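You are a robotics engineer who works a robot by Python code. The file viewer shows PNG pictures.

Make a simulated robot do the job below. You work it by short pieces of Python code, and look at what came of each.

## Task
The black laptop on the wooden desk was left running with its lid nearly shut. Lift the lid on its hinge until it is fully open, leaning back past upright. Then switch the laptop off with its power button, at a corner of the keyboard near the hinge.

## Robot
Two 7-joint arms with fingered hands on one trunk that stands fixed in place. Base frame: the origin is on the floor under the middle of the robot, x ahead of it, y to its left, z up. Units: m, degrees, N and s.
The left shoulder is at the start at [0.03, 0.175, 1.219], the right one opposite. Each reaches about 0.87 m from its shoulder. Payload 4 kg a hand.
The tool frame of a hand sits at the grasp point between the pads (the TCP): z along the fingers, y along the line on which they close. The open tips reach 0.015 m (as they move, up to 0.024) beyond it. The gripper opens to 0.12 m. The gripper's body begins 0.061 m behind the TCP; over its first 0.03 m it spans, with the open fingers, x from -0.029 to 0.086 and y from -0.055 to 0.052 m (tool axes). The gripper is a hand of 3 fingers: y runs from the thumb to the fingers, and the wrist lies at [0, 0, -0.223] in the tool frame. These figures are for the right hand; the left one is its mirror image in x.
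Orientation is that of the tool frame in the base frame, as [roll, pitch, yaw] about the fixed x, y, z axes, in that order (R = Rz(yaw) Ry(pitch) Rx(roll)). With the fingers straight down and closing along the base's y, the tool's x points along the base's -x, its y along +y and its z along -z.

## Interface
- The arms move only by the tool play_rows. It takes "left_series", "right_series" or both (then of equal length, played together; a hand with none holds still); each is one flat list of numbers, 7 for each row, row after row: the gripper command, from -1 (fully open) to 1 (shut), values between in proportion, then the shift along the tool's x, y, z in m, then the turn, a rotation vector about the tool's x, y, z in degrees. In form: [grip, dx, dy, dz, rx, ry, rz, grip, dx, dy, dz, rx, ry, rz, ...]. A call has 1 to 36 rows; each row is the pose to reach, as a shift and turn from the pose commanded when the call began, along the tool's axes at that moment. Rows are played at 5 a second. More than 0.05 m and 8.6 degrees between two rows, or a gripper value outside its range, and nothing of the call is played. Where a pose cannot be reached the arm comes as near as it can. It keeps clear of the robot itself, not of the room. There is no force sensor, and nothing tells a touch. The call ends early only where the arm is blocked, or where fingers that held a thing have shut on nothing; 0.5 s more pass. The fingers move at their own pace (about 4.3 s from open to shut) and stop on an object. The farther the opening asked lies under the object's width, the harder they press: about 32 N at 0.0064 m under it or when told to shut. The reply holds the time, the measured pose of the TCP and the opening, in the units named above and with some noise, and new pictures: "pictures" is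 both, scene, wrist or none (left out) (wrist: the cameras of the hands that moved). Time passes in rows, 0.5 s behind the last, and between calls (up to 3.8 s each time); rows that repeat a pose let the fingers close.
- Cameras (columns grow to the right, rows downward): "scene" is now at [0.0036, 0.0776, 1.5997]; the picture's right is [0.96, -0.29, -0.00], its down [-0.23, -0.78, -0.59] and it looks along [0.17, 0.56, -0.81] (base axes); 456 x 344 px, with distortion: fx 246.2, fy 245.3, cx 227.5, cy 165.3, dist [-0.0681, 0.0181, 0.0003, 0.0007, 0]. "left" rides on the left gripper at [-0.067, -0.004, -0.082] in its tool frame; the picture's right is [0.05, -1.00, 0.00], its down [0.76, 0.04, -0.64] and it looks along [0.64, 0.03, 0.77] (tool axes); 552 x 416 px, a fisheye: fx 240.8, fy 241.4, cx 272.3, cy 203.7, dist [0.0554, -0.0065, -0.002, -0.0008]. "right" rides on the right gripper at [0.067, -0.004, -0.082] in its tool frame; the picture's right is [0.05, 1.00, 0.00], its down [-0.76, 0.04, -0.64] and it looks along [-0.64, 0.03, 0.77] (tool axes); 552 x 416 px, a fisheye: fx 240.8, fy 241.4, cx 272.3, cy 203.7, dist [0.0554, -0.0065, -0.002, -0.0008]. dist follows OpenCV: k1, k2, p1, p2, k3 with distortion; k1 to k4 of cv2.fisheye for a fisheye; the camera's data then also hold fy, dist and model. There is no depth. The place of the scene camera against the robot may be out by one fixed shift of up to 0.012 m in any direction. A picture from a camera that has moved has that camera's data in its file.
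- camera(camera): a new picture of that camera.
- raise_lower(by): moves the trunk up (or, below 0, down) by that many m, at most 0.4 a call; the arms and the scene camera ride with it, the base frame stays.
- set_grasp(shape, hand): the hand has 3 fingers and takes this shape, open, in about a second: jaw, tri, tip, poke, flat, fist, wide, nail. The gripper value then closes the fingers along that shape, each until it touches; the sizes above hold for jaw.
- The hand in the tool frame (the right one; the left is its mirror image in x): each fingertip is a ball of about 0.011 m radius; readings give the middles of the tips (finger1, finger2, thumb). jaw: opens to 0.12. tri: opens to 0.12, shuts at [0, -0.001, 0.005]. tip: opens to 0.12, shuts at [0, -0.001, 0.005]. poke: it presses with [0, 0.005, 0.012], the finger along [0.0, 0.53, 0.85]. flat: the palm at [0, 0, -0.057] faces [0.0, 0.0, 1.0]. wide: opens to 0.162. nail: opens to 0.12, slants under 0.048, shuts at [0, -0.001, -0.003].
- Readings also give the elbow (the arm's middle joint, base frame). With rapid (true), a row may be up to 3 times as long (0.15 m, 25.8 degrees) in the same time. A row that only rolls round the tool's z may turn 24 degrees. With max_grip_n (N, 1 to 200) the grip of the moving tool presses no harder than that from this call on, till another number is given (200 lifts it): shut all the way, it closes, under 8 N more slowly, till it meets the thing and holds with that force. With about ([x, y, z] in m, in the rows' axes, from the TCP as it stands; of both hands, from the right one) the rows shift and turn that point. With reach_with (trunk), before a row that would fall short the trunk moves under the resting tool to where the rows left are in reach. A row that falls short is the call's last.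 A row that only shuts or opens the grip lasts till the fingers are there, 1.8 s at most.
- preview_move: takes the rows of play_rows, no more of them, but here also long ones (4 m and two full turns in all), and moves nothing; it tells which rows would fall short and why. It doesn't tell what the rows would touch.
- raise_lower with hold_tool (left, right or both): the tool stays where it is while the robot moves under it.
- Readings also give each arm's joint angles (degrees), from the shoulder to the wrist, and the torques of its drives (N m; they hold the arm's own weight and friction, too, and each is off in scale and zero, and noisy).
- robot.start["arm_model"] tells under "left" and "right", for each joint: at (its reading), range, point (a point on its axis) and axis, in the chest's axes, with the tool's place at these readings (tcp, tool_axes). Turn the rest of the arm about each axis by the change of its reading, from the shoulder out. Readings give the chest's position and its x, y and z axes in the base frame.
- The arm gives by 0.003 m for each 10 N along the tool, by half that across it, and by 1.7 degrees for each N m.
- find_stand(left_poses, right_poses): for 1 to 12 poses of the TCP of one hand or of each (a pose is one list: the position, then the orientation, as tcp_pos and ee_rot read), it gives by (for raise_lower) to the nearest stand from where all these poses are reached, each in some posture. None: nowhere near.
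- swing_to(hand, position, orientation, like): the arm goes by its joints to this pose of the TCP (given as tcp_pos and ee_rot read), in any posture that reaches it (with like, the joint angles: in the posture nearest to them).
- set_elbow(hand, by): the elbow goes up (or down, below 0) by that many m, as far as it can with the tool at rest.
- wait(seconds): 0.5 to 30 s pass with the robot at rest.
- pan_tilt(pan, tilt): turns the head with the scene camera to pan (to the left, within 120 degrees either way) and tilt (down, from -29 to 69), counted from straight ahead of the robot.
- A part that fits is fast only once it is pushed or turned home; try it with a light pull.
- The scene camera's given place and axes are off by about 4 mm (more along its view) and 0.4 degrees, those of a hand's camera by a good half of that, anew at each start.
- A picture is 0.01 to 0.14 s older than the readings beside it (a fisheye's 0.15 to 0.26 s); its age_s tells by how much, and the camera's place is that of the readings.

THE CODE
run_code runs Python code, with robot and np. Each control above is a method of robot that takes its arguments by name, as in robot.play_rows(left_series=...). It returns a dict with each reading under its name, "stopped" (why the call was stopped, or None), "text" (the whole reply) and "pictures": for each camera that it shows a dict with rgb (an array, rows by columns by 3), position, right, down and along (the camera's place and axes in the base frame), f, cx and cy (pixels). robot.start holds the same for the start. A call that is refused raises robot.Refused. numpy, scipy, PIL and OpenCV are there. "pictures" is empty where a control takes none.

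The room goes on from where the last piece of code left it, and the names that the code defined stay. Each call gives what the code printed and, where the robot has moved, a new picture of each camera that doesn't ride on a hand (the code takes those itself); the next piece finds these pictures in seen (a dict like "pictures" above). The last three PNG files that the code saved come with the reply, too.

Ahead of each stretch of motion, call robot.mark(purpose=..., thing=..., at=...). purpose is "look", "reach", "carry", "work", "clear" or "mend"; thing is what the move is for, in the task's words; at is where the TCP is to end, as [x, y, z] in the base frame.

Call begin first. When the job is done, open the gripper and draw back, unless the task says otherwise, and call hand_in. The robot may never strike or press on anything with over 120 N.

Request:
begin()

```text
The code runs in /workdir/runs/start0.
t: 0.0
left_tcp_pos: [0.0375, 0.5618, 1.1373]
left_ee_rot: [179.9, 0.0, -180.0]
left_width: 0.1199
left_shape: jaw
left_fingertips: [[-0.0138, 0.0715, 0.005], [0.0156, 0.0711, 0.0056], [-0.0007, -0.0722, 0.0024]]
left_joint angles: [60.5, -4.2, -26.5, 113.5, -3.6, 50.2, 4.5]
left_joint torques: [1.35, -9.38, 0.8, -4.63, -0.01, -0.01, -0.03]
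left_elbow: [0.02, 0.3034, 1.5267]
right_tcp_pos: [0.4425, 0.0617, 1.1439]
right_ee_rot: [179.9, 0.0, 179.9]
right_width: 0.1199
right_shape: jaw
right_fingertips: [[0.0147, 0.0701, 0.0047], [-0.0154, 0.07, 0.0052], [0.0004, -0.0713, 0.0034]]
right_joint angles: [-31.0, 39.8, 3.5, 91.6, -21.4, 62.0, -43.7]
right_joint torques: [-4.46, -17.41, 0.92, -5.08, -0.05, 0.16, -0.19]
right_elbow: [0.2386, -0.136, 1.4812]
trunk travel left (down, up): [-0.28, 0.26]
chest position: [0.0003, -0.0001, 1.2183]
chest axes: [[1.0, 0.0, -0.0002], [0.0, 1.0, -0.0001], [0.0002, 0.0001, 1.0]]
head pan, tilt: [73.3, 54.1]
at 0 s; pictures: scene
```

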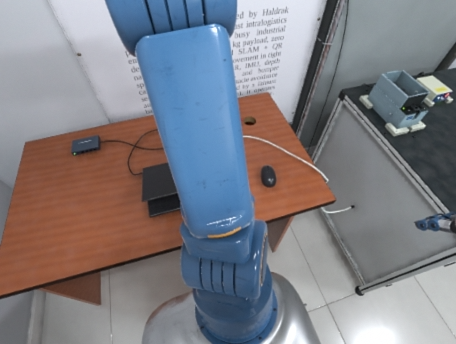

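```python
from PIL import Image
import json
print({k:v for k,v in robot.start.items() if k not in('pictures','text')})
def save(p,name,s=2):
    im=Image.fromarray(p['rgb']); im=im.resize((im.width*s,im.height*s),Image.LANCZOS); im.save(name)
P={}
for c in ['scene','left','right']:
    r=robot.camera(camera=c); p=r['pictures'][c]; P[c]=p
    print(c,{k:v for k,v in p.items() if k!='rgb'})
    save(p,c+'0.png')
```

```text
{'stopped': None, 't': 0.0, 'left_tcp_pos': [0.0375, 0.5618, 1.1373], 'left_ee_rot': [179.9, 0.0, -180.0], 'left_width': 0.1199, 'left_shape': 'jaw', 'left_fingertips': [[-0.0138, 0.0715, 0.005], [0.0156, 0.0711, 0.0056], [-0.0007, -0.0722, 0.0024]], 'left_joint angles': [60.5, -4.2, -26.5, 113.5, -3.6, 50.2, 4.5], 'left_joint torques': [1.35, -9.38, 0.8, -4.63, -0.01, -0.01, -0.03], 'left_elbow': [0.02, 0.3034, 1.5267], 'right_tcp_pos': [0.4425, 0.0617, 1.1439], 'right_ee_rot': [179.9, 0.0, 179.9], 'right_width': 0.1199, 'right_shape': 'jaw', 'right_fingertips': [[0.0147, 0.0701, 0.0047], [-0.0154, 0.07, 0.0052], [0.0004, -0.0713, 0.0034]], 'right_joint angles': [-31.0, 39.8, 3.5, 91.6, -21.4, 62.0, -43.7], 'right_joint torques': [-4.46, -17.41, 0.92, -5.08, -0.05, 0.16, -0.19], 'right_elbow': [0.2386, -0.136, 1.4812], 'trunk travel left (down, up)': [-0.28, 0.26], 'chest position': [0.0003, -0.0001, 1.2183], 'chest axes': [[1.0, 0.0, -0.0002], [0.0, 1.0, -0.0001], [0.0002, 0.0001, 1.0]], 'head pan, tilt': [73.3, 54.1], 'arm_model': {'left': {'at': [60.51, -4.19, -26.52, 113.53, -3.63, 50.22, 4.52], 'range': [[-129.0, 129.0], [-84.0, 118.0], [-147.0, 147.0], [2.0, 147.0], [-164.0, 164.0], [-115.0, 115.0], [-172.0, 172.0]], 'point': [[0.0298, 0.1201, -0.1501], [0.0297, 0.1749, 0.0002], [0.0261, 0.2031, 0.0959], [0.0195, 0.3034, 0.3092], [0.025, 0.4018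, 0.2739], [0.0377, 0.5618, 0.1403], [0.0377, 0.5618, 0.0703]], 'axis': [[-0.0002, 0.3428, 0.9394], [-0.8705, 0.4624, -0.1689], [0.0361, -0.2822, -0.9587], [-0.9981, 0.0383, -0.0489], [-0.0608, -0.7662, 0.6397], [-0.9969, 0.0789, -0.0002], [-0.0003, -0.0001, 1.0]], 'slides': [False, False, False, False, False, False, False], 'tcp': [0.0378, 0.5619, -0.0823], 'tool_axes': [[-1.0, 0.0, -0.0003], [0.0, 1.0, 0.0001], [0.0003, 0.0001, -1.0]]}, 'right': {'at': [-31.0, 39.77, 3.52, 91.6, -21.38, 62.0, -43.75], 'range': [[-129.0, 129.0], [-84.0, 118.0], [-147.0, 147.0], [2.0, 147.0], [-164.0, 164.0], [-115.0, 115.0], [-172.0, 172.0]], 'point': [[0.0298, -0.1202, -0.1501], [0.0297, -0.1751, 0.0002], [0.0845, -0.1705, 0.0836], [0.2347, -0.1368, 0.2621], [0.3151, -0.0718, 0.2455], [0.4426, 0.0615, 0.1475], [0.4426, 0.0615, 0.0775]], 'axis': [[0.0002, 0.343, -0.9394], [-0.5151, 0.8052, 0.2939], [0.5482, 0.0458, 0.8351], [-0.5545, 0.7674, 0.3219], [0.6105, 0.638, -0.4693], [-0.7225, 0.6914, -0.0001], [0.0002, 0.0001, -1.0]], 'slides': [False, False, False, False, False, False, False], 'tcp': [0.4427, 0.0615, -0.0751], 'tool_axes': [[-1.0, -0.0001, -0.0002], [-0.0001, 1.0, 0.0001], [0.0002, 0.0001, -1.0]]}}}
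scene {'position': array([0.0036, 0.0776, 1.5997]), 'right': array([ 9.580e-01, -2.868e-01, -2.000e-04]), 'down': array([-0.2324, -0.7758, -0.5866]), 'along': array([ 0.1681,  0.562 , -0.8099]), 'f': 246.2, 'cx': 227.5, 'cy': 165.3, 'fy': 245.3, 'dist': array([-0.0681,  0.0181,  0.0003,  0.0007,  0.    ]), 'model': 'radial', 'age_s': 0.028}
left {'position': array([0.1055, 0.5591, 1.2186]), 'right': array([-5.510e-02, -9.985e-01, -3.000e-04]), 'down': array([-0.7648,  0.042 ,  0.6429]), 'along': array([-0.6419,  0.0357, -0.7659]), 'f': 240.8, 'cx': 272.3, 'cy': 203.7, 'fy': 241.4, 'dist': array([ 0.0554, -0.0065, -0.002 , -0.0008]), 'model': 'fisheye', 'age_s': 0.194}
right {'position': array([0.3748, 0.058 , 1.2244]), 'right': array([-5.580e-02,  9.984e-01, -3.000e-04]), 'down': array([0.7638, 0.0428, 0.644 ]), 'along': array([ 0.643 ,  0.0356, -0.7651]), 'f': 240.8, 'cx': 272.3, 'cy': 203.7, 'fy': 241.4, 'dist': array([ 0.0554, -0.0065, -0.002 , -0.0008]), 'model': 'fisheye', 'age_s': 0.205}
at 0 s; pictures: scene0.png, left0.png, right0.png
```

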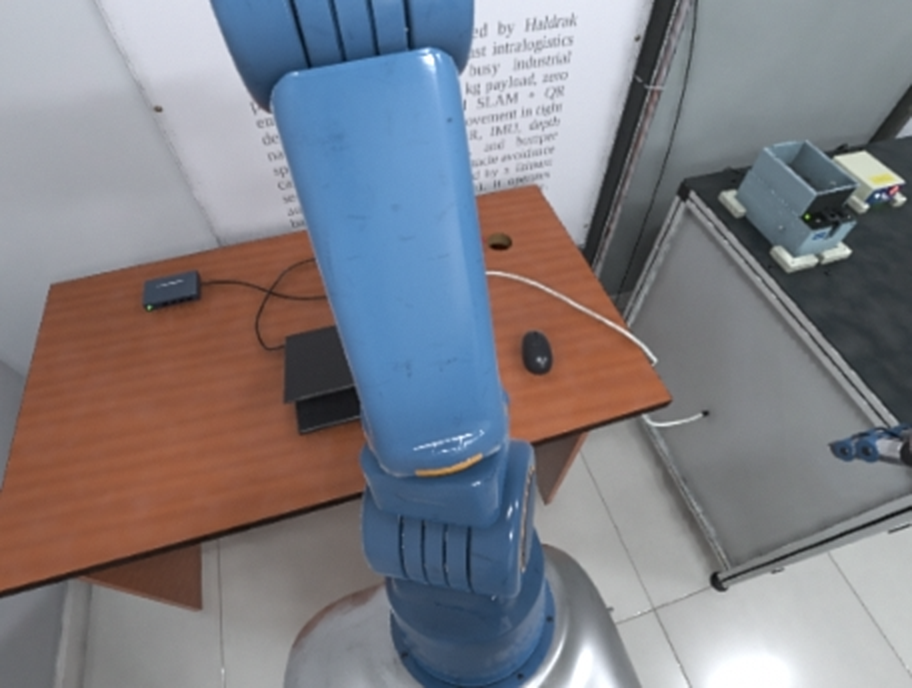

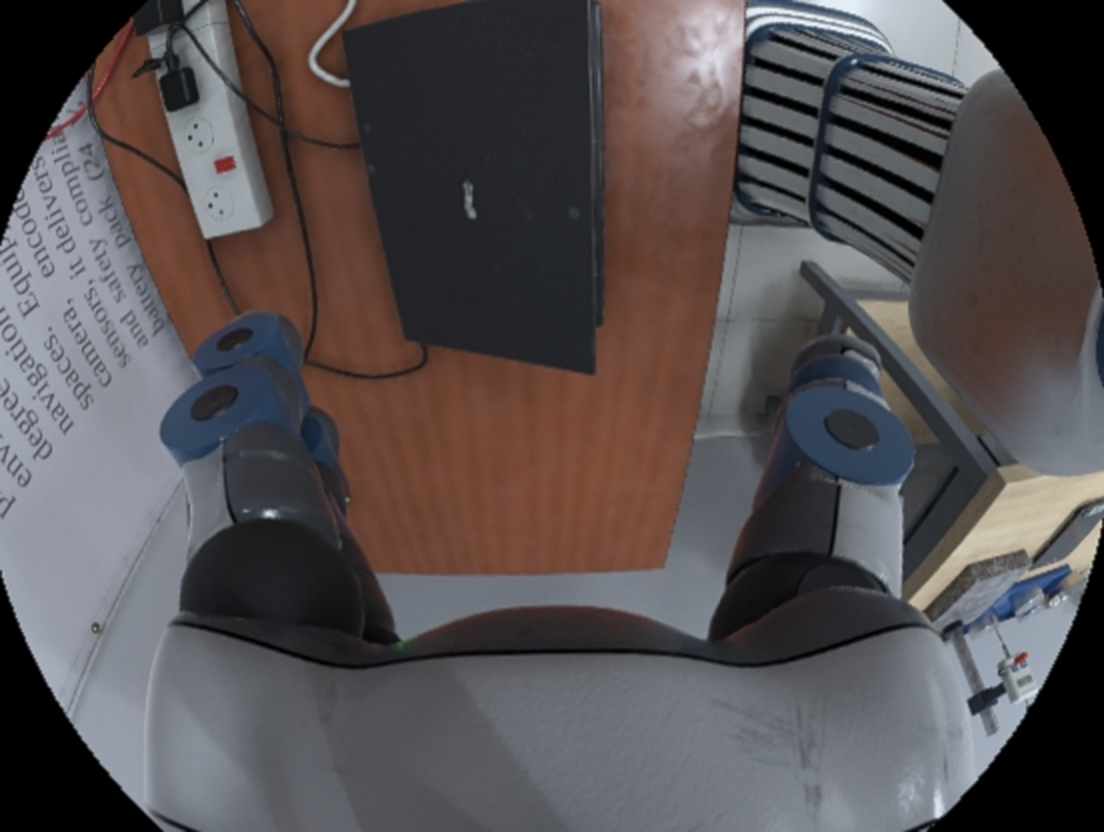

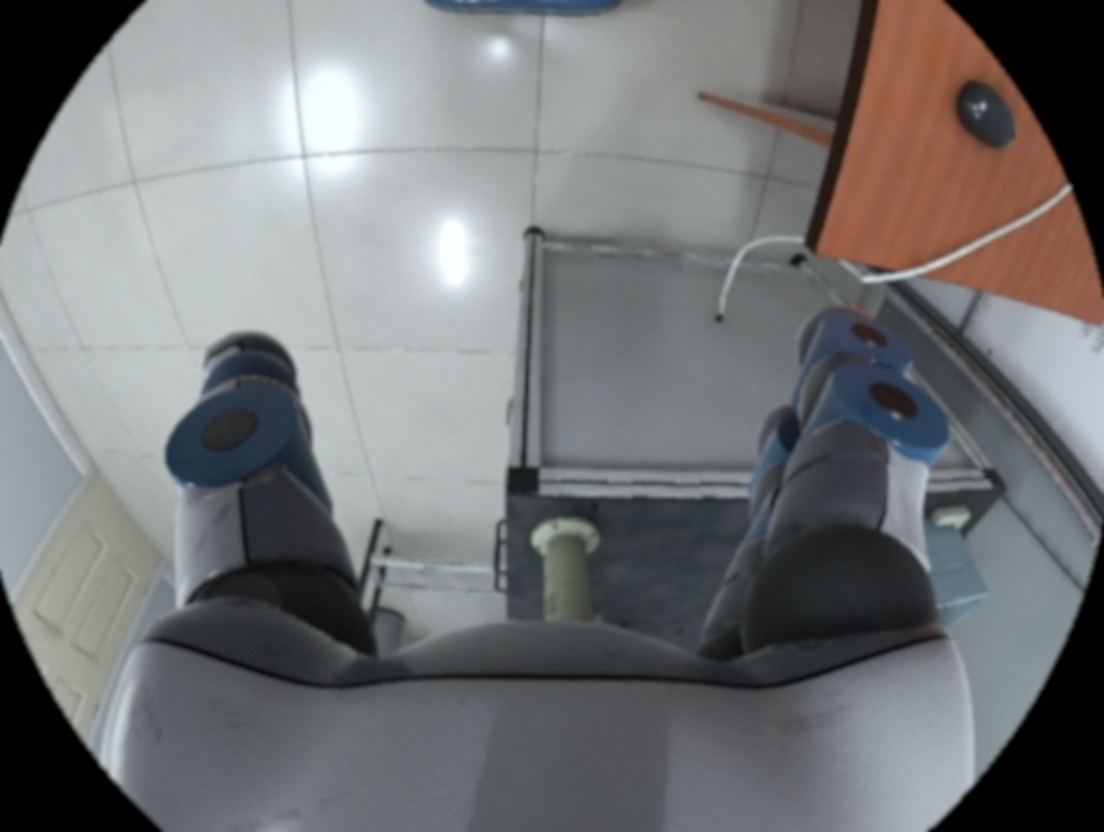

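```python
import cv2
from scipy.spatial.transform import Rotation as Rot
def K(p): return np.array([[p['f'],0,p['cx']],[0,p['fy'],p['cy']],[0,0,1.]])
def axes(p): return np.stack([p['right'],p['down'],p['along']],1)
def ray(p,u,v):
    pt=np.array([[[u,v]]],float)
    if p['model']=='fisheye': n=cv2.fisheye.undistortPoints(pt,K(p),np.array(p['dist']))[0,0]
    else: n=cv2.undistortPoints(pt,K(p),np.array(p['dist']))[0,0]
    d=axes(p)@np.array([n[0],n[1],1]); return np.array(p['position']),d/np.linalg.norm(d)
def proj(p,X):
    X=np.atleast_2d(np.array(X,float)); c=(X-p['position'])@np.linalg.inv(axes(p)).T
    if p['model']=='fisheye':
        r=np.hypot(c[:,0],c[:,1]); th=np.arctan2(r,c[:,2]); k=p['dist']
        td=th*(1+k[0]*th**2+k[1]*th**4+k[2]*th**6+k[3]*th**8)
        return np.stack([p['cx']+p['f']*td*c[:,0]/r,p['cy']+p['fy']*td*c[:,1]/r],1)
    return cv2.projectPoints(c,np.zeros(3),np.zeros(3),K(p),np.array(p['dist']))[0][:,0]
def onz(p,u,v,z):
    o,d=ray(p,u,v); return o+d*(z-o[2])/d[2]
def tri(*rays):
    A=np.zeros((3,3));b=np.zeros(3)
    for o,d in rays:
        M=np.eye(3)-np.outer(d,d);A+=M;b+=M@o
    X=np.linalg.solve(A,b)
    return X,[float(np.linalg.norm(np.cross(X-o,d))) for o,d in rays]
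def crop(p,box,name,s=6,gamma=1.0,grid=10):
    from PIL import ImageDraw
    a=p['rgb'].astype(float)/255; a=(a**gamma*255).astype(np.uint8)
    im=Image.fromarray(a).crop(box); im=im.resize((im.width*s,im.height*s),Image.BICUBIC)
    d=ImageDraw.Draw(im)
    for x in range(-(-box[0]//grid)*grid,box[2],grid):
        X=(x-box[0]+.5)*s; d.line([X,0,X,6],fill=(255,255,0)); 
        if x%(2*grid)==0:d.text((X+2,6),str(x),fill=(255,255,0))
    for y in range(-(-box[1]//grid)*grid,box[3],grid):
        Y=(y-box[1]+.5)*s; d.line([0,Y,6,Y],fill=(255,255,0)); 
        if y%(2*grid)==0:d.text((8,Y-5),str(y),fill=(255,255,0))
    im.save(name); return im
crop(P['scene'],(120,150,200,230),'a.png',12,0.6)
crop(P['left'],(160,0,320,200),'b.png',6,0.6)
np.set_printoptions(precision=4,suppress=True)
s,l=P['scene'],P['left']
for n,a,b in [('lid fl',(142,201),(297,186.5)),('lid bl',(142.5,168),(203,169.5)),('base fl',(149,216),(301,161.5)),('desk bl',(25.5,142),None)]:
    if b: print(n,tri(ray(s,*a),ray(l,*b)))
print(tri(ray(s,335.5,200),ray(P['right'],408,125.5)))
```

```text
lid fl (array([-0.1613,  0.5294,  0.8578]), [0.0030962257045769347, 0.0030962257045767925])
lid bl (array([-0.1619,  0.7293,  0.7792]), [0.004904361720302735, 0.004904361720302777])
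base fl (array([-0.1613,  0.5137,  0.7686]), [0.004212869978916639, 0.0042128699789166476])
(array([0.5378, 0.3841, 0.7382]), [0.0064371514163980475, 0.006437151416397912])
at 0 s; pictures: a.png, b.png
```

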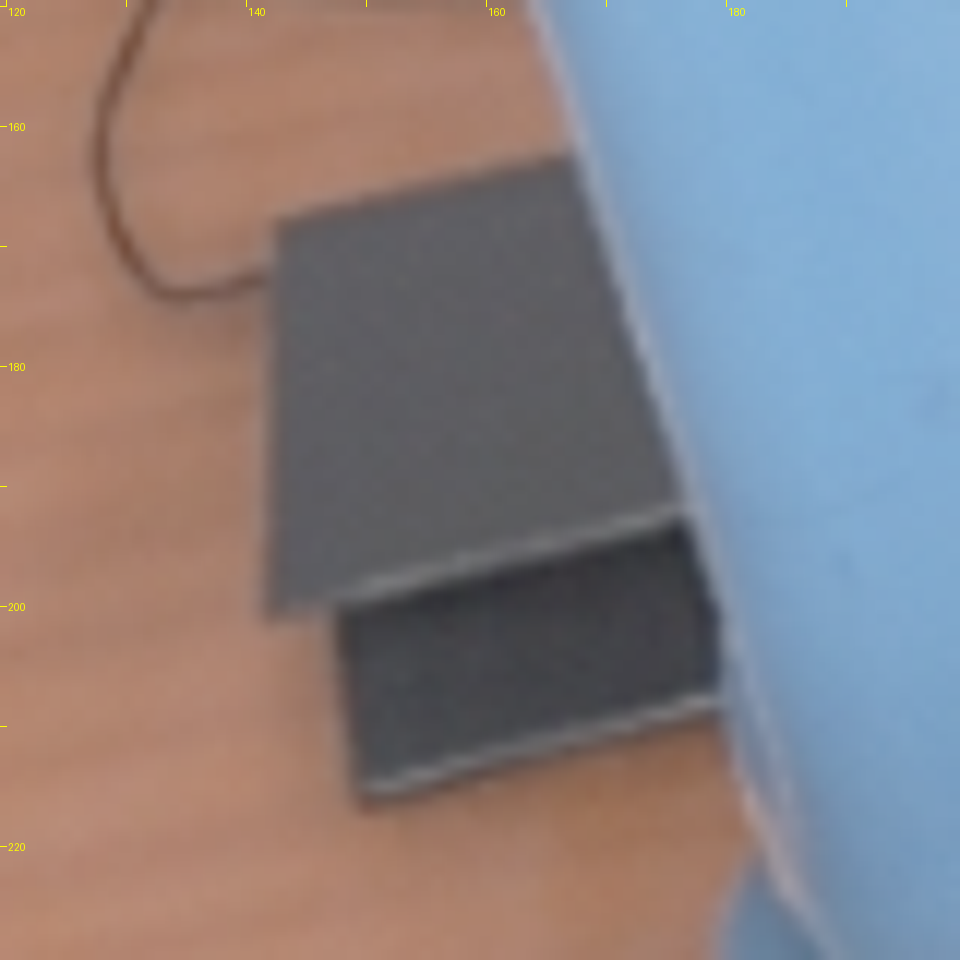

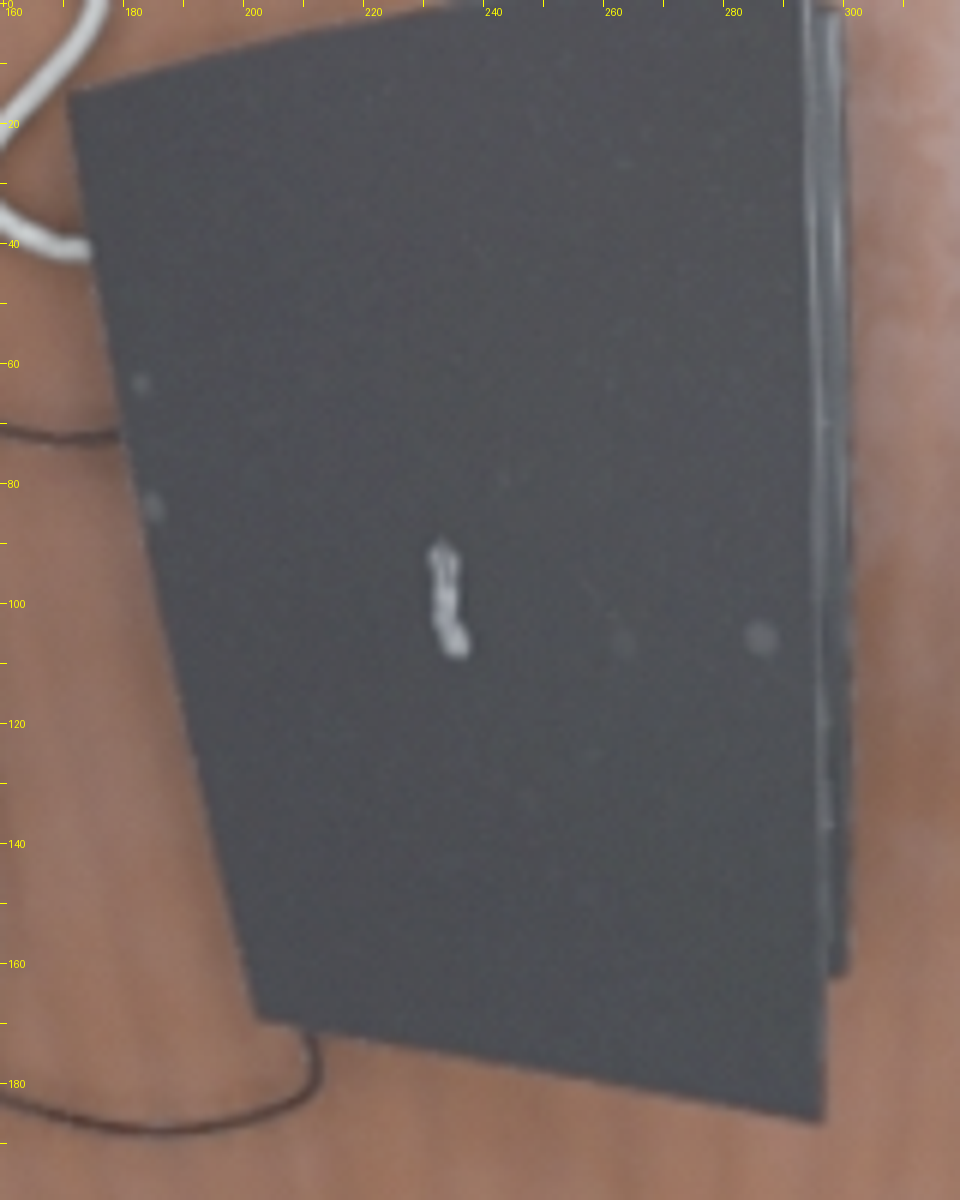

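```python
print('lid br',onz(l,170.5,15.3,0.779),'lid bl',onz(l,202.3,169.5,0.779))
print('base fr',onz(l,299.5,1.5,0.769),'base fl',onz(l,301,162.3,0.769))
print('lid front',onz(l,294.8,1,0.858),onz(l,297,186.7,0.858))
print('desk edge',onz(l,372,2,0.75),onz(l,332,283,0.75), onz(s,335.5,200,0.75),onz(s,2,295,0.75), onz(s,25.5,142,0.75),onz(s,269,92,.75))
print('desk corner right cam',onz(P['right'],408,125.5,0.75))
print('strip',onz(l,102,119,0.785),onz(l,131,112,0.785))
r=robot.camera(camera='left'); print(r.keys()); print(r['text'])
def Rp(a):  # tool z toward +y, pitched down by a; tool x = -X
    a=np.radians(a); z=np.array([0,np.cos(a),-np.sin(a)]); x=np.array([-1.,0,0]); return np.stack([x,np.cross(z,x),z],1)
def rpy(R): return Rot.from_matrix(R).as_euler('xyz',degrees=True)
for a in (10,20,30,40):
    poses=[[0,0.48,0.83,*rpy(Rp(a))],[0,0.55,0.83,*rpy(Rp(a))],[0,0.71,0.98,*rpy(Rp(a+10))],[0,0.88,0.92,*rpy(Rp(a+20))]]
    print(a,robot.find_stand(left_poses=[list(map(float,p)) for p in poses])['text'])
```

```text
lid br [0.1564 0.7271 0.779 ] lid bl [-0.1572  0.7271  0.779 ]
base fr [0.155  0.5121 0.769 ] base fl [-0.1587  0.5119  0.769 ]
lid front [0.1459 0.5276 0.858 ] [-0.1583  0.5279  0.858 ]
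desk edge [0.1642 0.3805 0.75  ] [-0.6867  0.3785  0.75  ] [0.5363 0.3849 0.75  ] [-0.6641  0.3805  0.75  ] [-0.7085  1.0782  0.75  ] [0.5414 1.0799 0.75  ]
desk corner right cam [0.529  0.3701 0.75  ]
strip [-0.0057  0.9254  0.785 ] [-0.0046  0.8476  0.785 ]
dict_keys(['stopped', 'text', 'taken', 'pictures'])
taken
10 by: -0.1
20 by: 0.0
30 by: 0.0
40 by: 0.0
at 0 s; pictures: scene
```

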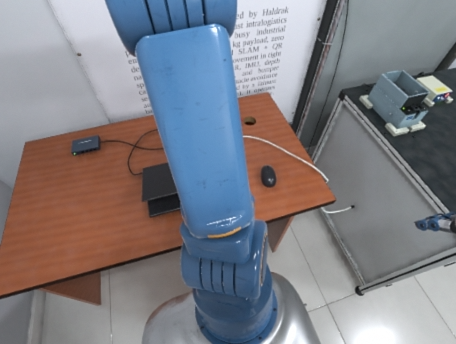

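```python
cmd={'p':np.array([0.0376,0.5618,1.137]),'R':Rp(90)}
TH=np.array([0,-0.072,0.003])
def rows(poses,g=-1,base=None):
    b=base or cmd; out=[]
    for p,R in poses:
        out+=[g,*(b['R'].T@(p-b['p'])),*Rot.from_matrix(b['R'].T@R).as_rotvec(degrees=True)]
    return [float(x) for x in out]
def tp(tip,R,off=TH): return (np.array(tip)-R@off,R)
LOG=[]
def play(poses,g=-1,pictures='wrist',**k):
    r=robot.play_rows(left_series=rows(poses,g),pictures=pictures,**k)
    cmd['p'],cmd['R']=poses[-1]; LOG.append(r)
    print({k:v for k,v in r.items() if k.startswith('left') or k in('t','stopped','chest position')})
    if r['stopped']: print(r['text'])
    return r
def ease(n):
    t=np.arange(1,n+1)/n; return t*t*(3-2*t)
t0=cmd['p']+cmd['R']@TH; t1=np.array([0,0.495,0.828])
A=[tp(t0+(t1-t0)*e,Rp(90-60*e)) for e in ease(14)]
print(robot.preview_move(left_series=rows(A))['text'])
H=np.array([0,0.725,0.774])
def arc(th,r,off=0.015):
    t=np.radians(th); return H+r*np.array([0,-np.cos(t),np.sin(t)])+off*np.array([0,-np.sin(t),-np.cos(t)])
B=[tp(arc(th,0.203-0.015*(th-22)/110),Rp(30+10*(th-22)/110)) for th in np.linspace(20,140,20)]
print(robot.preview_move(left_series=rows(A+B))['text'])
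```

```text
left hand would fall short: row 8, 9, 10, 11, 12, 13, 14 (row 8: joint 4 at its end (1 is at the shoulder); short by 0.008 m and 2.0 degrees; another posture of the arm reaches the last pose; with reach_with the robot looks for a place from which the rows are in reach)
left fingertips at the last pose, as now bent (base frame): [[0.015, 0.568, 0.95], [-0.015, 0.568, 0.95], [0.0, 0.495, 0.827]]
left hand would fall short: row 8, 9, 10, 11, 12, 13, 14, 15, 16 (row 8: joint 4 at its end (1 is at the shoulder); short by 0.008 m and 2.0 degrees; another posture of the arm reaches the last pose; with reach_with the robot looks for a place from which the rows are in reach)
left fingertips at the last pose, as now bent (base frame): [[0.015, 0.953, 1.012], [-0.015, 0.953, 1.012], [0.0, 0.859, 0.905]]
at 0 s; pictures: scene
```

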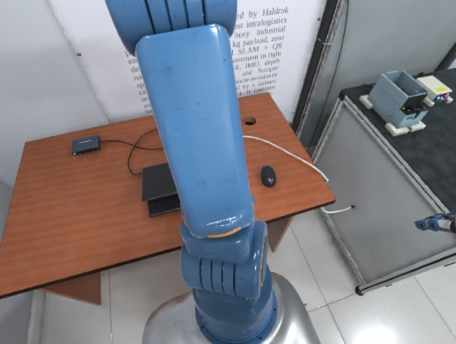

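```python
M=robot.start['arm_model']['left']
def fk(q,chest=np.array([0,0,1.2183])):
    R=np.eye(3);t=np.zeros(3);pts=[];ax=[]
    for i in range(7):
        a=np.array(M['axis'][i]);a/=np.linalg.norm(a);p=np.array(M['point'][i])
        pts.append(R@p+t+chest);ax.append(R@a)
        Ri=Rot.from_rotvec(a*np.radians(q[i]-M['at'][i])).as_matrix()
        t=R@(p-Ri@p)+t;R=R@Ri
    return R@np.array(M['tcp'])+t+chest,R@np.array(M['tool_axes']).T,np.array(pts),np.array(ax)
for q4 in (2,30,113.5,140,147):
    q=list(M['at']);q[3]=q4;_,_,pts,_=fk(q);print(q4,np.linalg.norm(pts[5]-pts[1]))
SH=np.array([0.03,0.175,1.2185])
for p,R in A: print(np.linalg.norm(p-0.223*R[:,2]-SH).round(3),end=' ')
print()
def Ry(a,yaw): return Rot.from_euler('z',yaw,degrees=True).as_matrix()@Rp(a)
for a in (25,30,35):
  for yaw in (0,-20,-30,-40,20,30,40):
    p,R=tp(t1,Ry(a,yaw)); w=p-0.223*R[:,2]; print(a,yaw,w,np.linalg.norm(w-SH).round(3))
```

```text
2 0.6411635859001751
30 0.6368683852628443
113.5 0.4116918425571777
140 0.287577820884673
147 0.252024015936541
0.408 0.395 0.376 0.352 0.323 0.294 0.267 0.247 0.236 0.236 0.244 0.256 0.266 0.27 
25 0 [0.     0.3206 0.9888] 0.274
25 -20 [-0.0596  0.3311  0.9888] 0.292
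25 -30 [-0.0872  0.344   0.9888] 0.308
25 -40 [-0.1121  0.3614  0.9888] 0.328
25 20 [0.0596 0.3311 0.9888] 0.279
25 30 [0.0872 0.344  0.9888] 0.291
25 40 [0.1121 0.3614 0.9888] 0.307
30 0 [0.     0.3353 1.0034] 0.27
30 -20 [-0.0546  0.3449  1.0034] 0.287
30 -30 [-0.0799  0.3567  1.0034] 0.302
30 -40 [-0.1027  0.3726  1.0034] 0.321
30 20 [0.0546 0.3449 1.0034] 0.275
30 30 [0.0799 0.3567 1.0034] 0.286
30 40 [0.1027 0.3726 1.0034] 0.301
35 0 [0.     0.3512 1.0166] 0.27
35 -20 [-0.0492  0.3598  1.0166] 0.285
35 -30 [-0.0719  0.3704  1.0166] 0.299
35 -40 [-0.0925  0.3848  1.0166] 0.316
35 20 [0.0492 0.3598 1.0166] 0.274
35 30 [0.0719 0.3704 1.0166] 0.284
35 40 [0.0925 0.3848 1.0166] 0.298
at 0 s; pictures: none, as the robot has not moved
```

```python
n=16
e=ease(n)
A=[tp(t0+(t1-t0)*(1-(1-x)**1.45),Rp(90-60*x**1.3)) for x in e]
prev=(cmd['p'],cmd['R'])
for p,R in A:
    print(np.linalg.norm(p-0.223*R[:,2]-SH).round(3),(p+R@TH),(p+R@[0,.071,.005]),np.linalg.norm(p-prev[0]).round(3),np.degrees(Rot.from_matrix(prev[1].T@R).magnitude()).round(1));prev=(p,R)
print(robot.preview_move(left_series=rows(A+B))['text'])
```

```text
0.41 [0.037  0.4899 1.129 ] [0.037  0.6329 1.1275] 0.005 0.2
0.403 [0.0353 0.4901 1.1151] [0.0353 0.6331 1.1156] 0.013 0.8
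0.391 [0.0327 0.4905 1.0939] [0.0327 0.6334 1.0987] 0.019 1.7
0.375 [0.0294 0.4909 1.0672] [0.0294 0.6335 1.0786] 0.024 2.7
0.356 [0.0256 0.4915 1.0367] [0.0256 0.633  1.0571] 0.026 3.6
0.335 [0.0217 0.492  1.0043] [0.0217 0.6316 1.0356] 0.027 4.5
0.314 [0.0176 0.4926 0.9715] [0.0176 0.6287 1.0153] 0.027 5.2
0.294 [0.0138 0.4931 0.94  ] [0.0138 0.6242 0.9972] 0.025 5.7
0.278 [0.0102 0.4936 0.911 ] [0.0102 0.6179 0.9817] 0.023 6.1
0.266 [0.0071 0.494  0.8857] [0.0071 0.61   0.9693] 0.02 6.2
0.261 [0.0045 0.4944 0.8648] [0.0045 0.601  0.96  ] 0.016 6.0
0.26 [0.0025 0.4946 0.8487] [0.0025 0.5916 0.9539] 0.013 5.5
0.263 [0.0012 0.4948 0.8377] [0.0012 0.5827 0.9505] 0.009 4.8
0.267 [0.0004 0.4949 0.8312] [0.0004 0.5752 0.9496] 0.006 3.8
0.269 [0.0001 0.495  0.8285] [0.0001 0.5701 0.9502] 0.003 2.5
0.27 [0.    0.495 0.828] [0.     0.5682 0.9508] 0.001 0.9
every row is in reach
left fingertips at the last pose, as now bent (base frame): [[0.015, 0.953, 1.012], [-0.015, 0.953, 1.012], [0.0, 0.859, 0.905]]
at 0 s; pictures: scene
```

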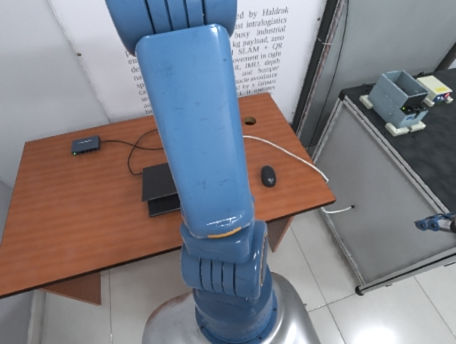

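```python
robot.mark(purpose='reach',thing='laptop lid',at=[float(x) for x in A[-1][0]])
r=play(A)
l1=robot.camera(camera='left')['pictures']['left']; s1=robot.camera(camera='scene')['pictures']['scene']
crop(l1,(0,0,552,416),'a.png',2,0.7,20); crop(s1,(0,0,456,344),'b.png',2,0.8,20)
```

```text
{'stopped': None, 't': 4.3, 'left_tcp_pos': [0.0005, 0.5303, 0.8907], 'left_ee_rot': [119.8, -0.3, 179.8], 'left_width': 0.1199, 'left_shape': 'jaw', 'left_fingertips': [[-0.0138, 0.0715, 0.005], [0.0156, 0.0711, 0.0056], [-0.0007, -0.0722, 0.0024]], 'left_joint angles': [112.8, 58.4, 14.0, 143.0, -12.9, -97.3, -16.6], 'left_joint torques': [2.1, -12.66, 1.11, 2.55, -0.27, -1.06, -0.04], 'left_elbow': [-0.0804, 0.4925, 1.2571], "left joints allow a turn about the tool's z of": [270.0, -200.0], 'chest position': [0.0002, -0.0002, 1.2185]}
at 4 s; pictures: scene, a.png, b.png
```

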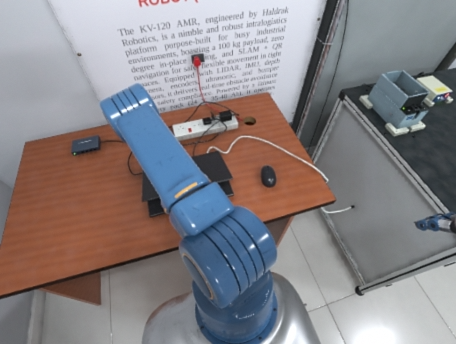

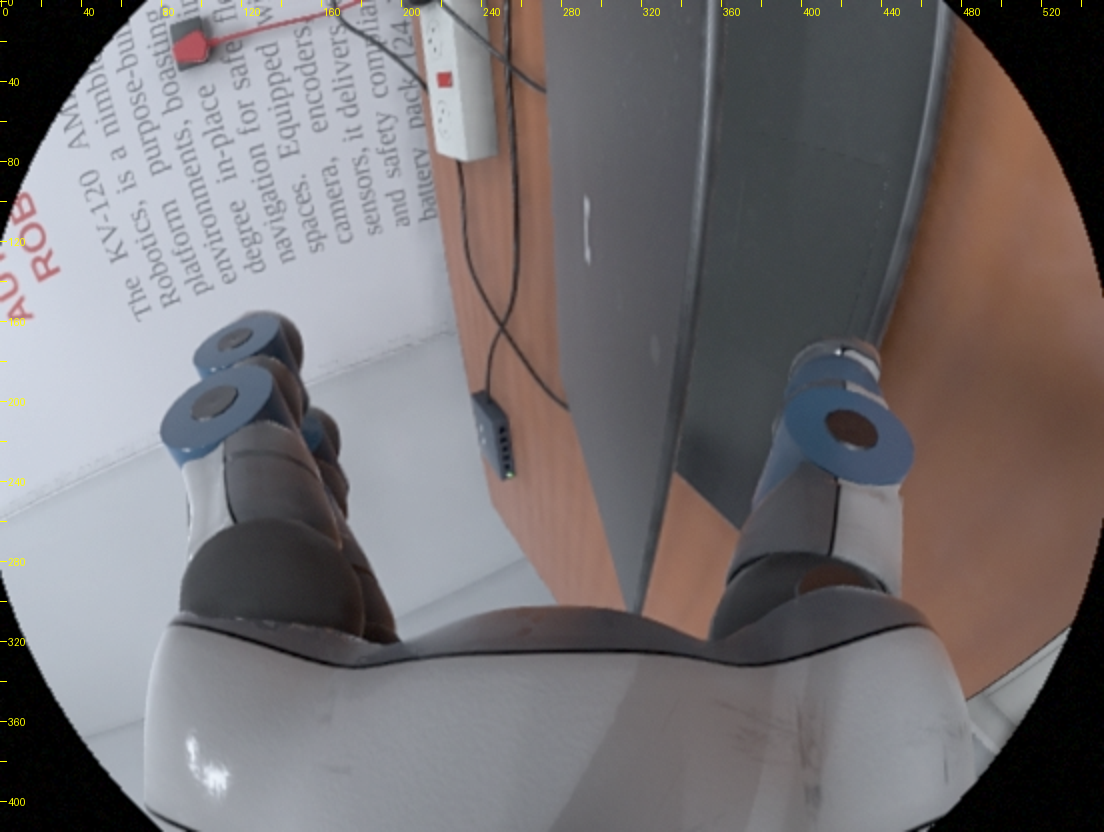

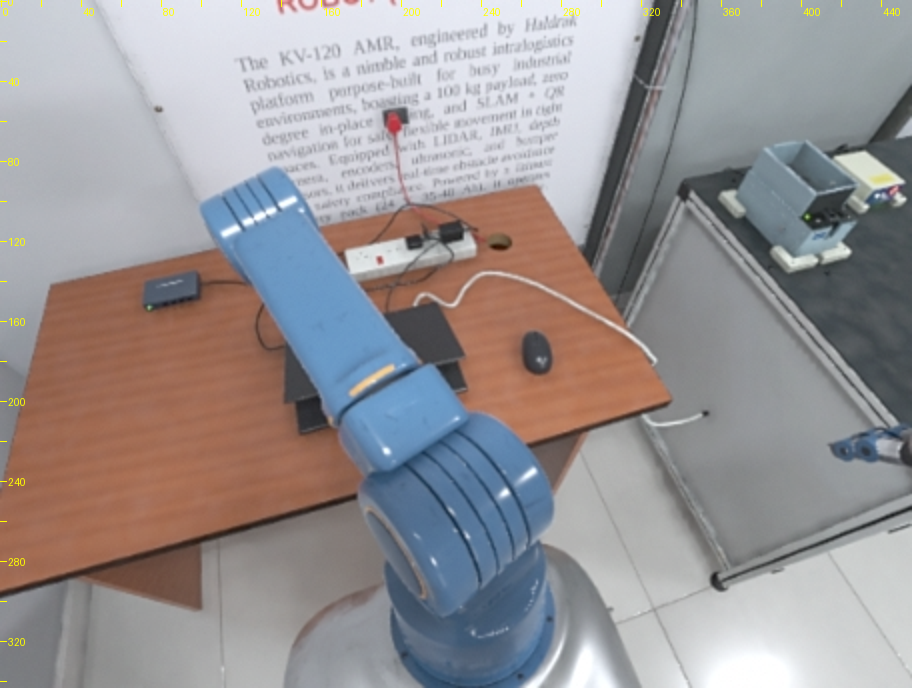

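```python
crop(l1,(260,0,490,180),'a.png',5,0.8)
def yz(*rs):
    A_=np.zeros((2,2));b=np.zeros(2)
    for o,d in rs:
        o=o[1:];d=d[1:]/np.linalg.norm(d[1:]);m=np.eye(2)-np.outer(d,d);A_+=m;b+=m@o
    return np.linalg.solve(A_,b)
def prof(p,v,u0,u1): 
    a=p['rgb'][v-1:v+2,u0:u1].astype(float).mean(0); print(v,[(u0+i,int(x[0]),int(x[2])) for i,x in enumerate(a)])
prof(l1,60,268,280);prof(l1,60,346,364);prof(l1,60,456,478)
prof(l,60,172,184);prof(l,60,290,306)
print(l1['position'])
```

```text
60 [(268, 117, 56), (269, 115, 55), (270, 114, 55), (271, 114, 54), (272, 112, 56), (273, 106, 62), (274, 96, 72), (275, 87, 82), (276, 82, 85), (277, 80, 85), (278, 80, 84), (279, 78, 82)]
60 [(346, 50, 56), (347, 48, 54), (348, 46, 53), (349, 50, 57), (350, 55, 65), (351, 75, 87), (352, 116, 129), (353, 92, 105), (354, 64, 74), (355, 49, 56), (356, 39, 45), (357, 38, 42), (358, 41, 44), (359, 45, 48), (360, 45, 48), (361, 38, 42), (362, 36, 41), (363, 35, 41)]
60 [(456, 34, 40), (457, 34, 40), (458, 33, 39), (459, 31, 38), (460, 33, 40), (461, 52, 61), (462, 80, 90), (463, 65, 74), (464, 51, 58), (465, 44, 50), (466, 40, 44), (467, 35, 36), (468, 33, 30), (469, 37, 30), (470, 41, 28), (471, 49, 27), (472, 55, 24), (473, 58, 22), (474, 60, 20), (475, 62, 21), (476, 65, 24), (477, 69, 25)]
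60 [(172, 87, 46), (173, 82, 43), (174, 79, 41), (175, 77, 41), (176, 74, 42), (177, 67, 45), (178, 51, 41), (179, 37, 36), (180, 35, 39), (181, 34, 40), (182, 34, 39), (183, 34, 40)]
60 [(290, 39, 44), (291, 39, 44), (292, 38, 44), (293, 37, 44), (294, 40, 47), (295, 57, 64), (296, 66, 74), (297, 48, 55), (298, 52, 60), (299, 55, 64), (300, 59, 64), (301, 61, 54), (302, 78, 57), (303, 92, 58), (304, 98, 61), (305, 103, 66)]
[0.0685 0.455  0.9277]
at 4 s; pictures: a.png
```

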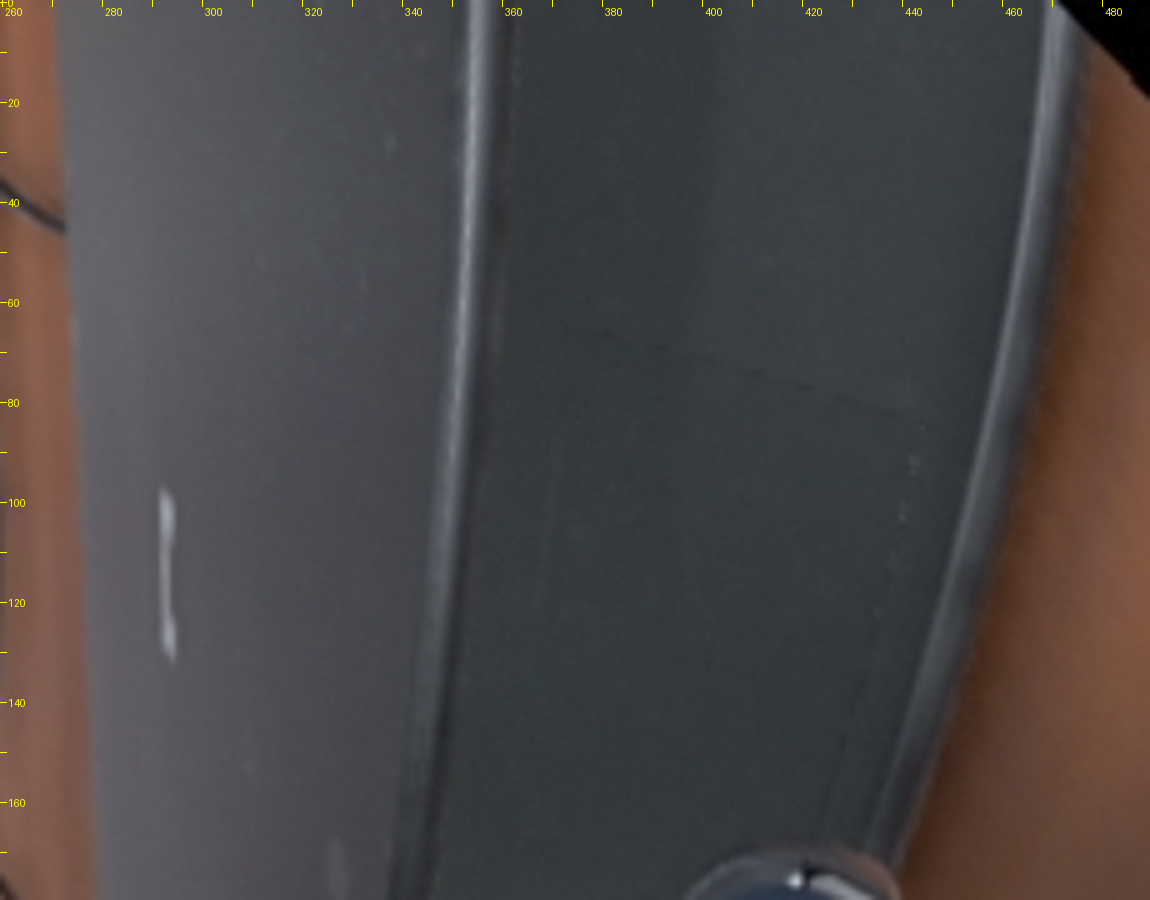

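```python
back=yz(ray(l1,274,60),ray(l,177.8,60)); ft=yz(ray(l1,352,60),ray(l,295.7,60)); fb=yz(ray(l1,359,60),ray(l,297.5,60)); bf=yz(ray(l1,462,60),ray(l,299.7,60))
print(back,ft,fb,bf, np.linalg.norm(ft-back), np.degrees(np.arctan2(ft[1]-back[1],back[0]-ft[0])))
print('logo',tri(ray(l1,293,114),ray(l,234,99.5)))
print('spot',tri(ray(l1,327,174),ray(l,286.5,106)))
print('switch',tri(ray(l1,222,39.5),ray(l,112,81.5)))
print('scene right corners',onz(s1,232.5,177.5,ft[1]),onz(s1,219.5,151.5,back[1]),onz(s1,233,194,bf[1]))
```

```text
[0.7315 0.7687] [0.528  0.8491] [0.5253 0.8479] [0.5138 0.7643] 0.2188128404988131 21.54671243249046
logo (array([-0.0036,  0.6302,  0.8104]), [0.0007595548690379234, 0.0007595548690379304])
spot (array([-0.0097,  0.5434,  0.8449]), [0.00011894377708380238, 0.00011894377708392393])
switch (array([0.0633, 0.8714, 0.7841]), [0.0015148016330585707, 0.001514801633058578])
scene right corners [0.161  0.5407 0.8491] [0.164  0.7356 0.7687] [0.1579 0.5196 0.7643]
at 4 s; pictures: none, as the robot has not moved
```

```python
H=np.array([0,0.728,0.766])
def lidpose(th):
    u=(th-21.5)/110
    return tp(arc(th,0.204-0.012*u,0.012),Rp(30+10*u))
tin=arc(20,0.204,0.012)
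C=[tp(t1+(tin-t1)*x+np.array([0,0,-0.003*np.sin(np.pi*x)]),Rp(30)) for x in (0.15,0.45,0.78,0.97)]
C+=[lidpose(th) for th in (21.5,24,27,31,35,39,43,47,51,54,56)]
robot.mark(purpose='work',thing='laptop lid',at=[float(x) for x in C[-1][0]])
r=play(C)
def snap():
    return robot.camera(camera='left')['pictures']['left'],robot.camera(camera='scene')['pictures']['scene']
l2,s2=snap()
crop(l2,(0,0,552,416),'a.png',2,0.7,20); crop(s2,(120,110,280,230),'b.png',6,0.7,10)
```

```text
{'stopped': None, 't': 7.7, 'left_tcp_pos': [0.0005, 0.6434, 0.9853], 'left_ee_rot': [123.3, 0.1, -179.9], 'left_width': 0.12, 'left_shape': 'jaw', 'left_fingertips': [[-0.0138, 0.0715, 0.005], [0.0156, 0.0711, 0.0056], [-0.0007, -0.0722, 0.0024]], 'left_joint angles': [109.5, 28.4, 15.3, 136.8, -4.6, -60.5, -5.9], 'left_joint torques': [2.78, -15.43, 0.64, -2.31, -0.05, -1.58, 0.01], 'left_elbow': [-0.024, 0.4411, 1.4162], "left joints allow a turn about the tool's z of": [290.0, -190.0], 'chest position': [0.0004, -0.0002, 1.2183]}
at 8 s; pictures: scene, a.png, b.png
```

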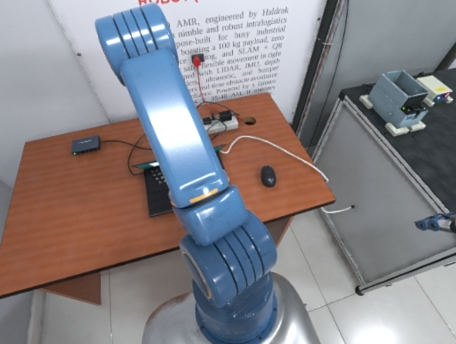

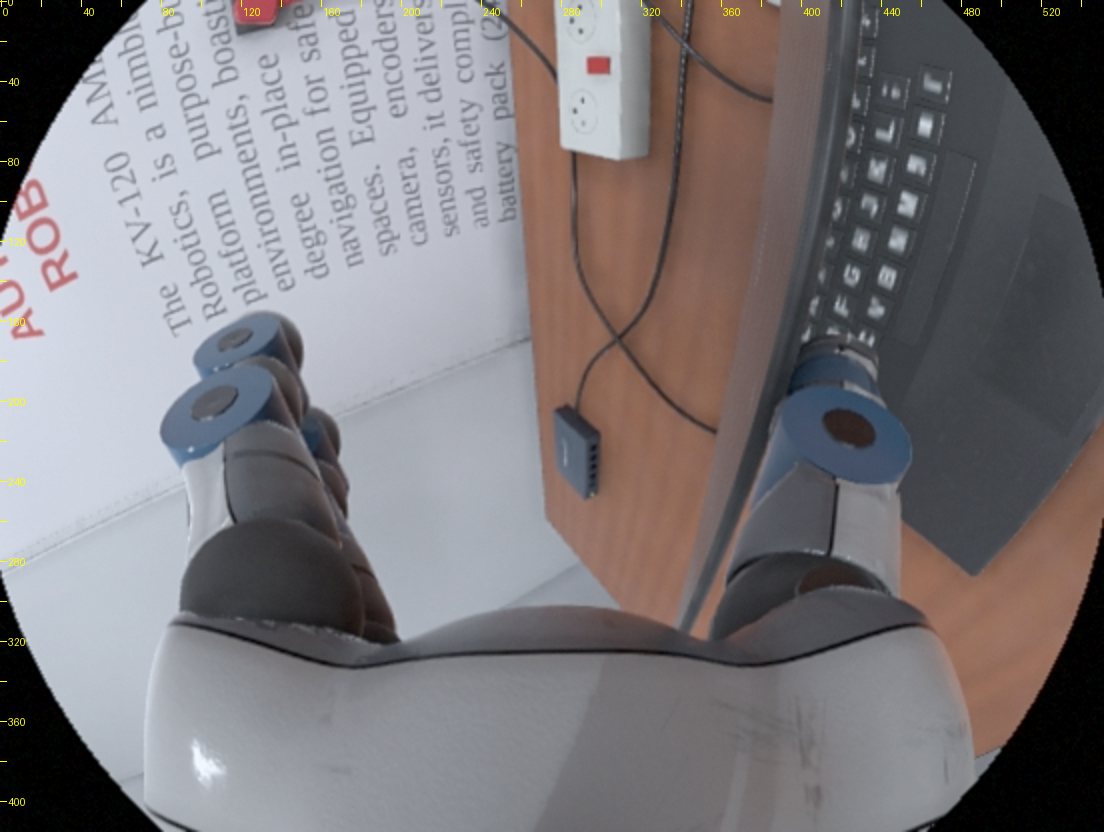

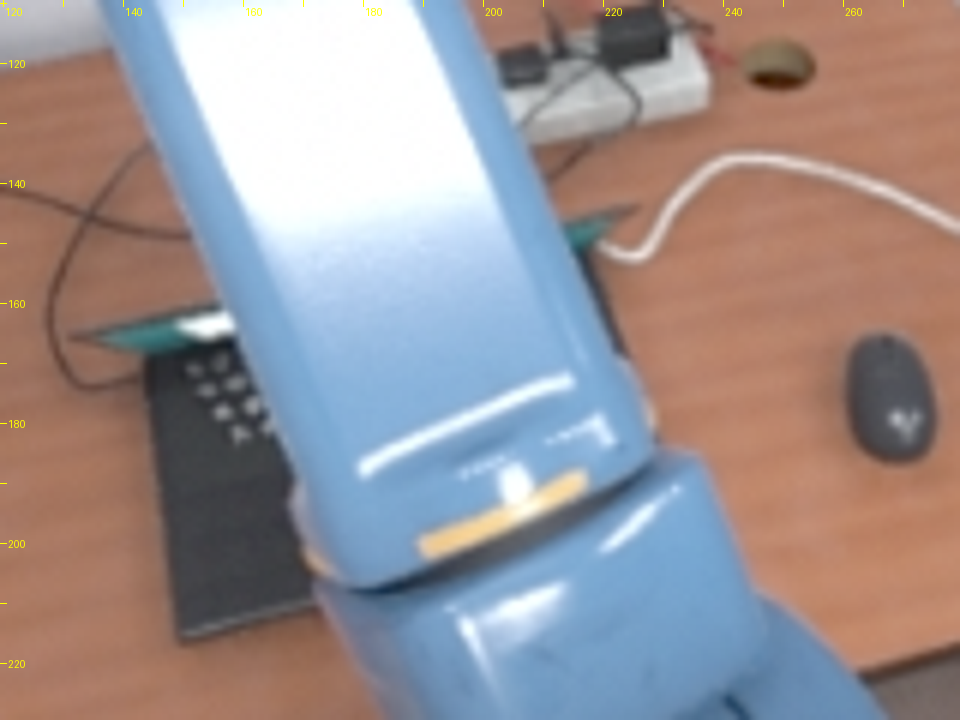

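```python
def lidpt(th,x,r=0.218,off=-0.002): 
    p=arc(th,r,off); p[0]=x; return p
for th in (54,56,58,60,62,64):
    print(th,proj(s2,[lidpt(th,-0.16),lidpt(th,0.16)]).round(1).tolist(),proj(l2,[lidpt(th,0.03),lidpt(th,0.06)]).round(1).tolist())
print('base fl',onz(l2,487,287.5,0.763),proj(s2,[-0.16,0.513,0.763]))
print('start',proj(s1,[lidpt(21.5,-0.16),lidpt(21.5,0.16)]))
```

```text
54 [[133.8, 170.3], [227.4, 148.6]] [[425.8, 148.8], [445.8, 66.3]]
56 [[133.3, 168.1], [226.9, 146.5]] [[406.1, 144.5], [423.2, 61.3]]
58 [[132.8, 165.8], [226.3, 144.4]] [[386.0, 140.2], [399.8, 56.9]]
60 [[132.3, 163.6], [225.8, 142.3]] [[366.0, 136.0], [376.4, 53.4]]
62 [[131.8, 161.4], [225.2, 140.2]] [[346.4, 131.9], [353.5, 50.6]]
64 [[131.3, 159.2], [224.7, 138.2]] [[327.7, 128.0], [331.6, 48.7]]
base fl [-0.1633  0.5159  0.763 ] [[150.8092 217.1632]]
start [[144.1416 203.5882]
 [233.4616 181.0553]]
at 8 s; pictures: none, as the robot has not moved
```

```python
D=[lidpose(th) for th in (58,62,67,72,77,82,87,92,97,101,105,108,110)]
robot.mark(purpose='work',thing='laptop lid',at=[float(x) for x in D[-1][0]])
r=play(D)
l3,s3=snap()
crop(l3,(0,0,552,416),'a.png',2,0.7,20); crop(s3,(100,70,280,230),'b.png',6,0.7,10)
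```

```text
{'stopped': None, 't': 10.7, 'left_tcp_pos': [0.001, 0.8246, 1.0116], 'left_ee_rot': [128.1, 0.0, 179.9], 'left_width': 0.1199, 'left_shape': 'jaw', 'left_fingertips': [[-0.0138, 0.0715, 0.005], [0.0156, 0.0711, 0.0056], [0.0005, -0.0714, 0.0033]], 'left_joint angles': [103.4, 32.9, 13.4, 96.4, 0.6, -20.4, -8.2], 'left_joint torques': [0.91, -17.31, 1.58, -5.02, 0.01, -1.15, 0.0], 'left_elbow': [-0.0092, 0.4566, 1.3901], "left joints allow a turn about the tool's z of": [320.0, -230.0], 'chest position': [0.0002, -0.0004, 1.2178]}
at 11 s; pictures: scene, a.png, b.png
```

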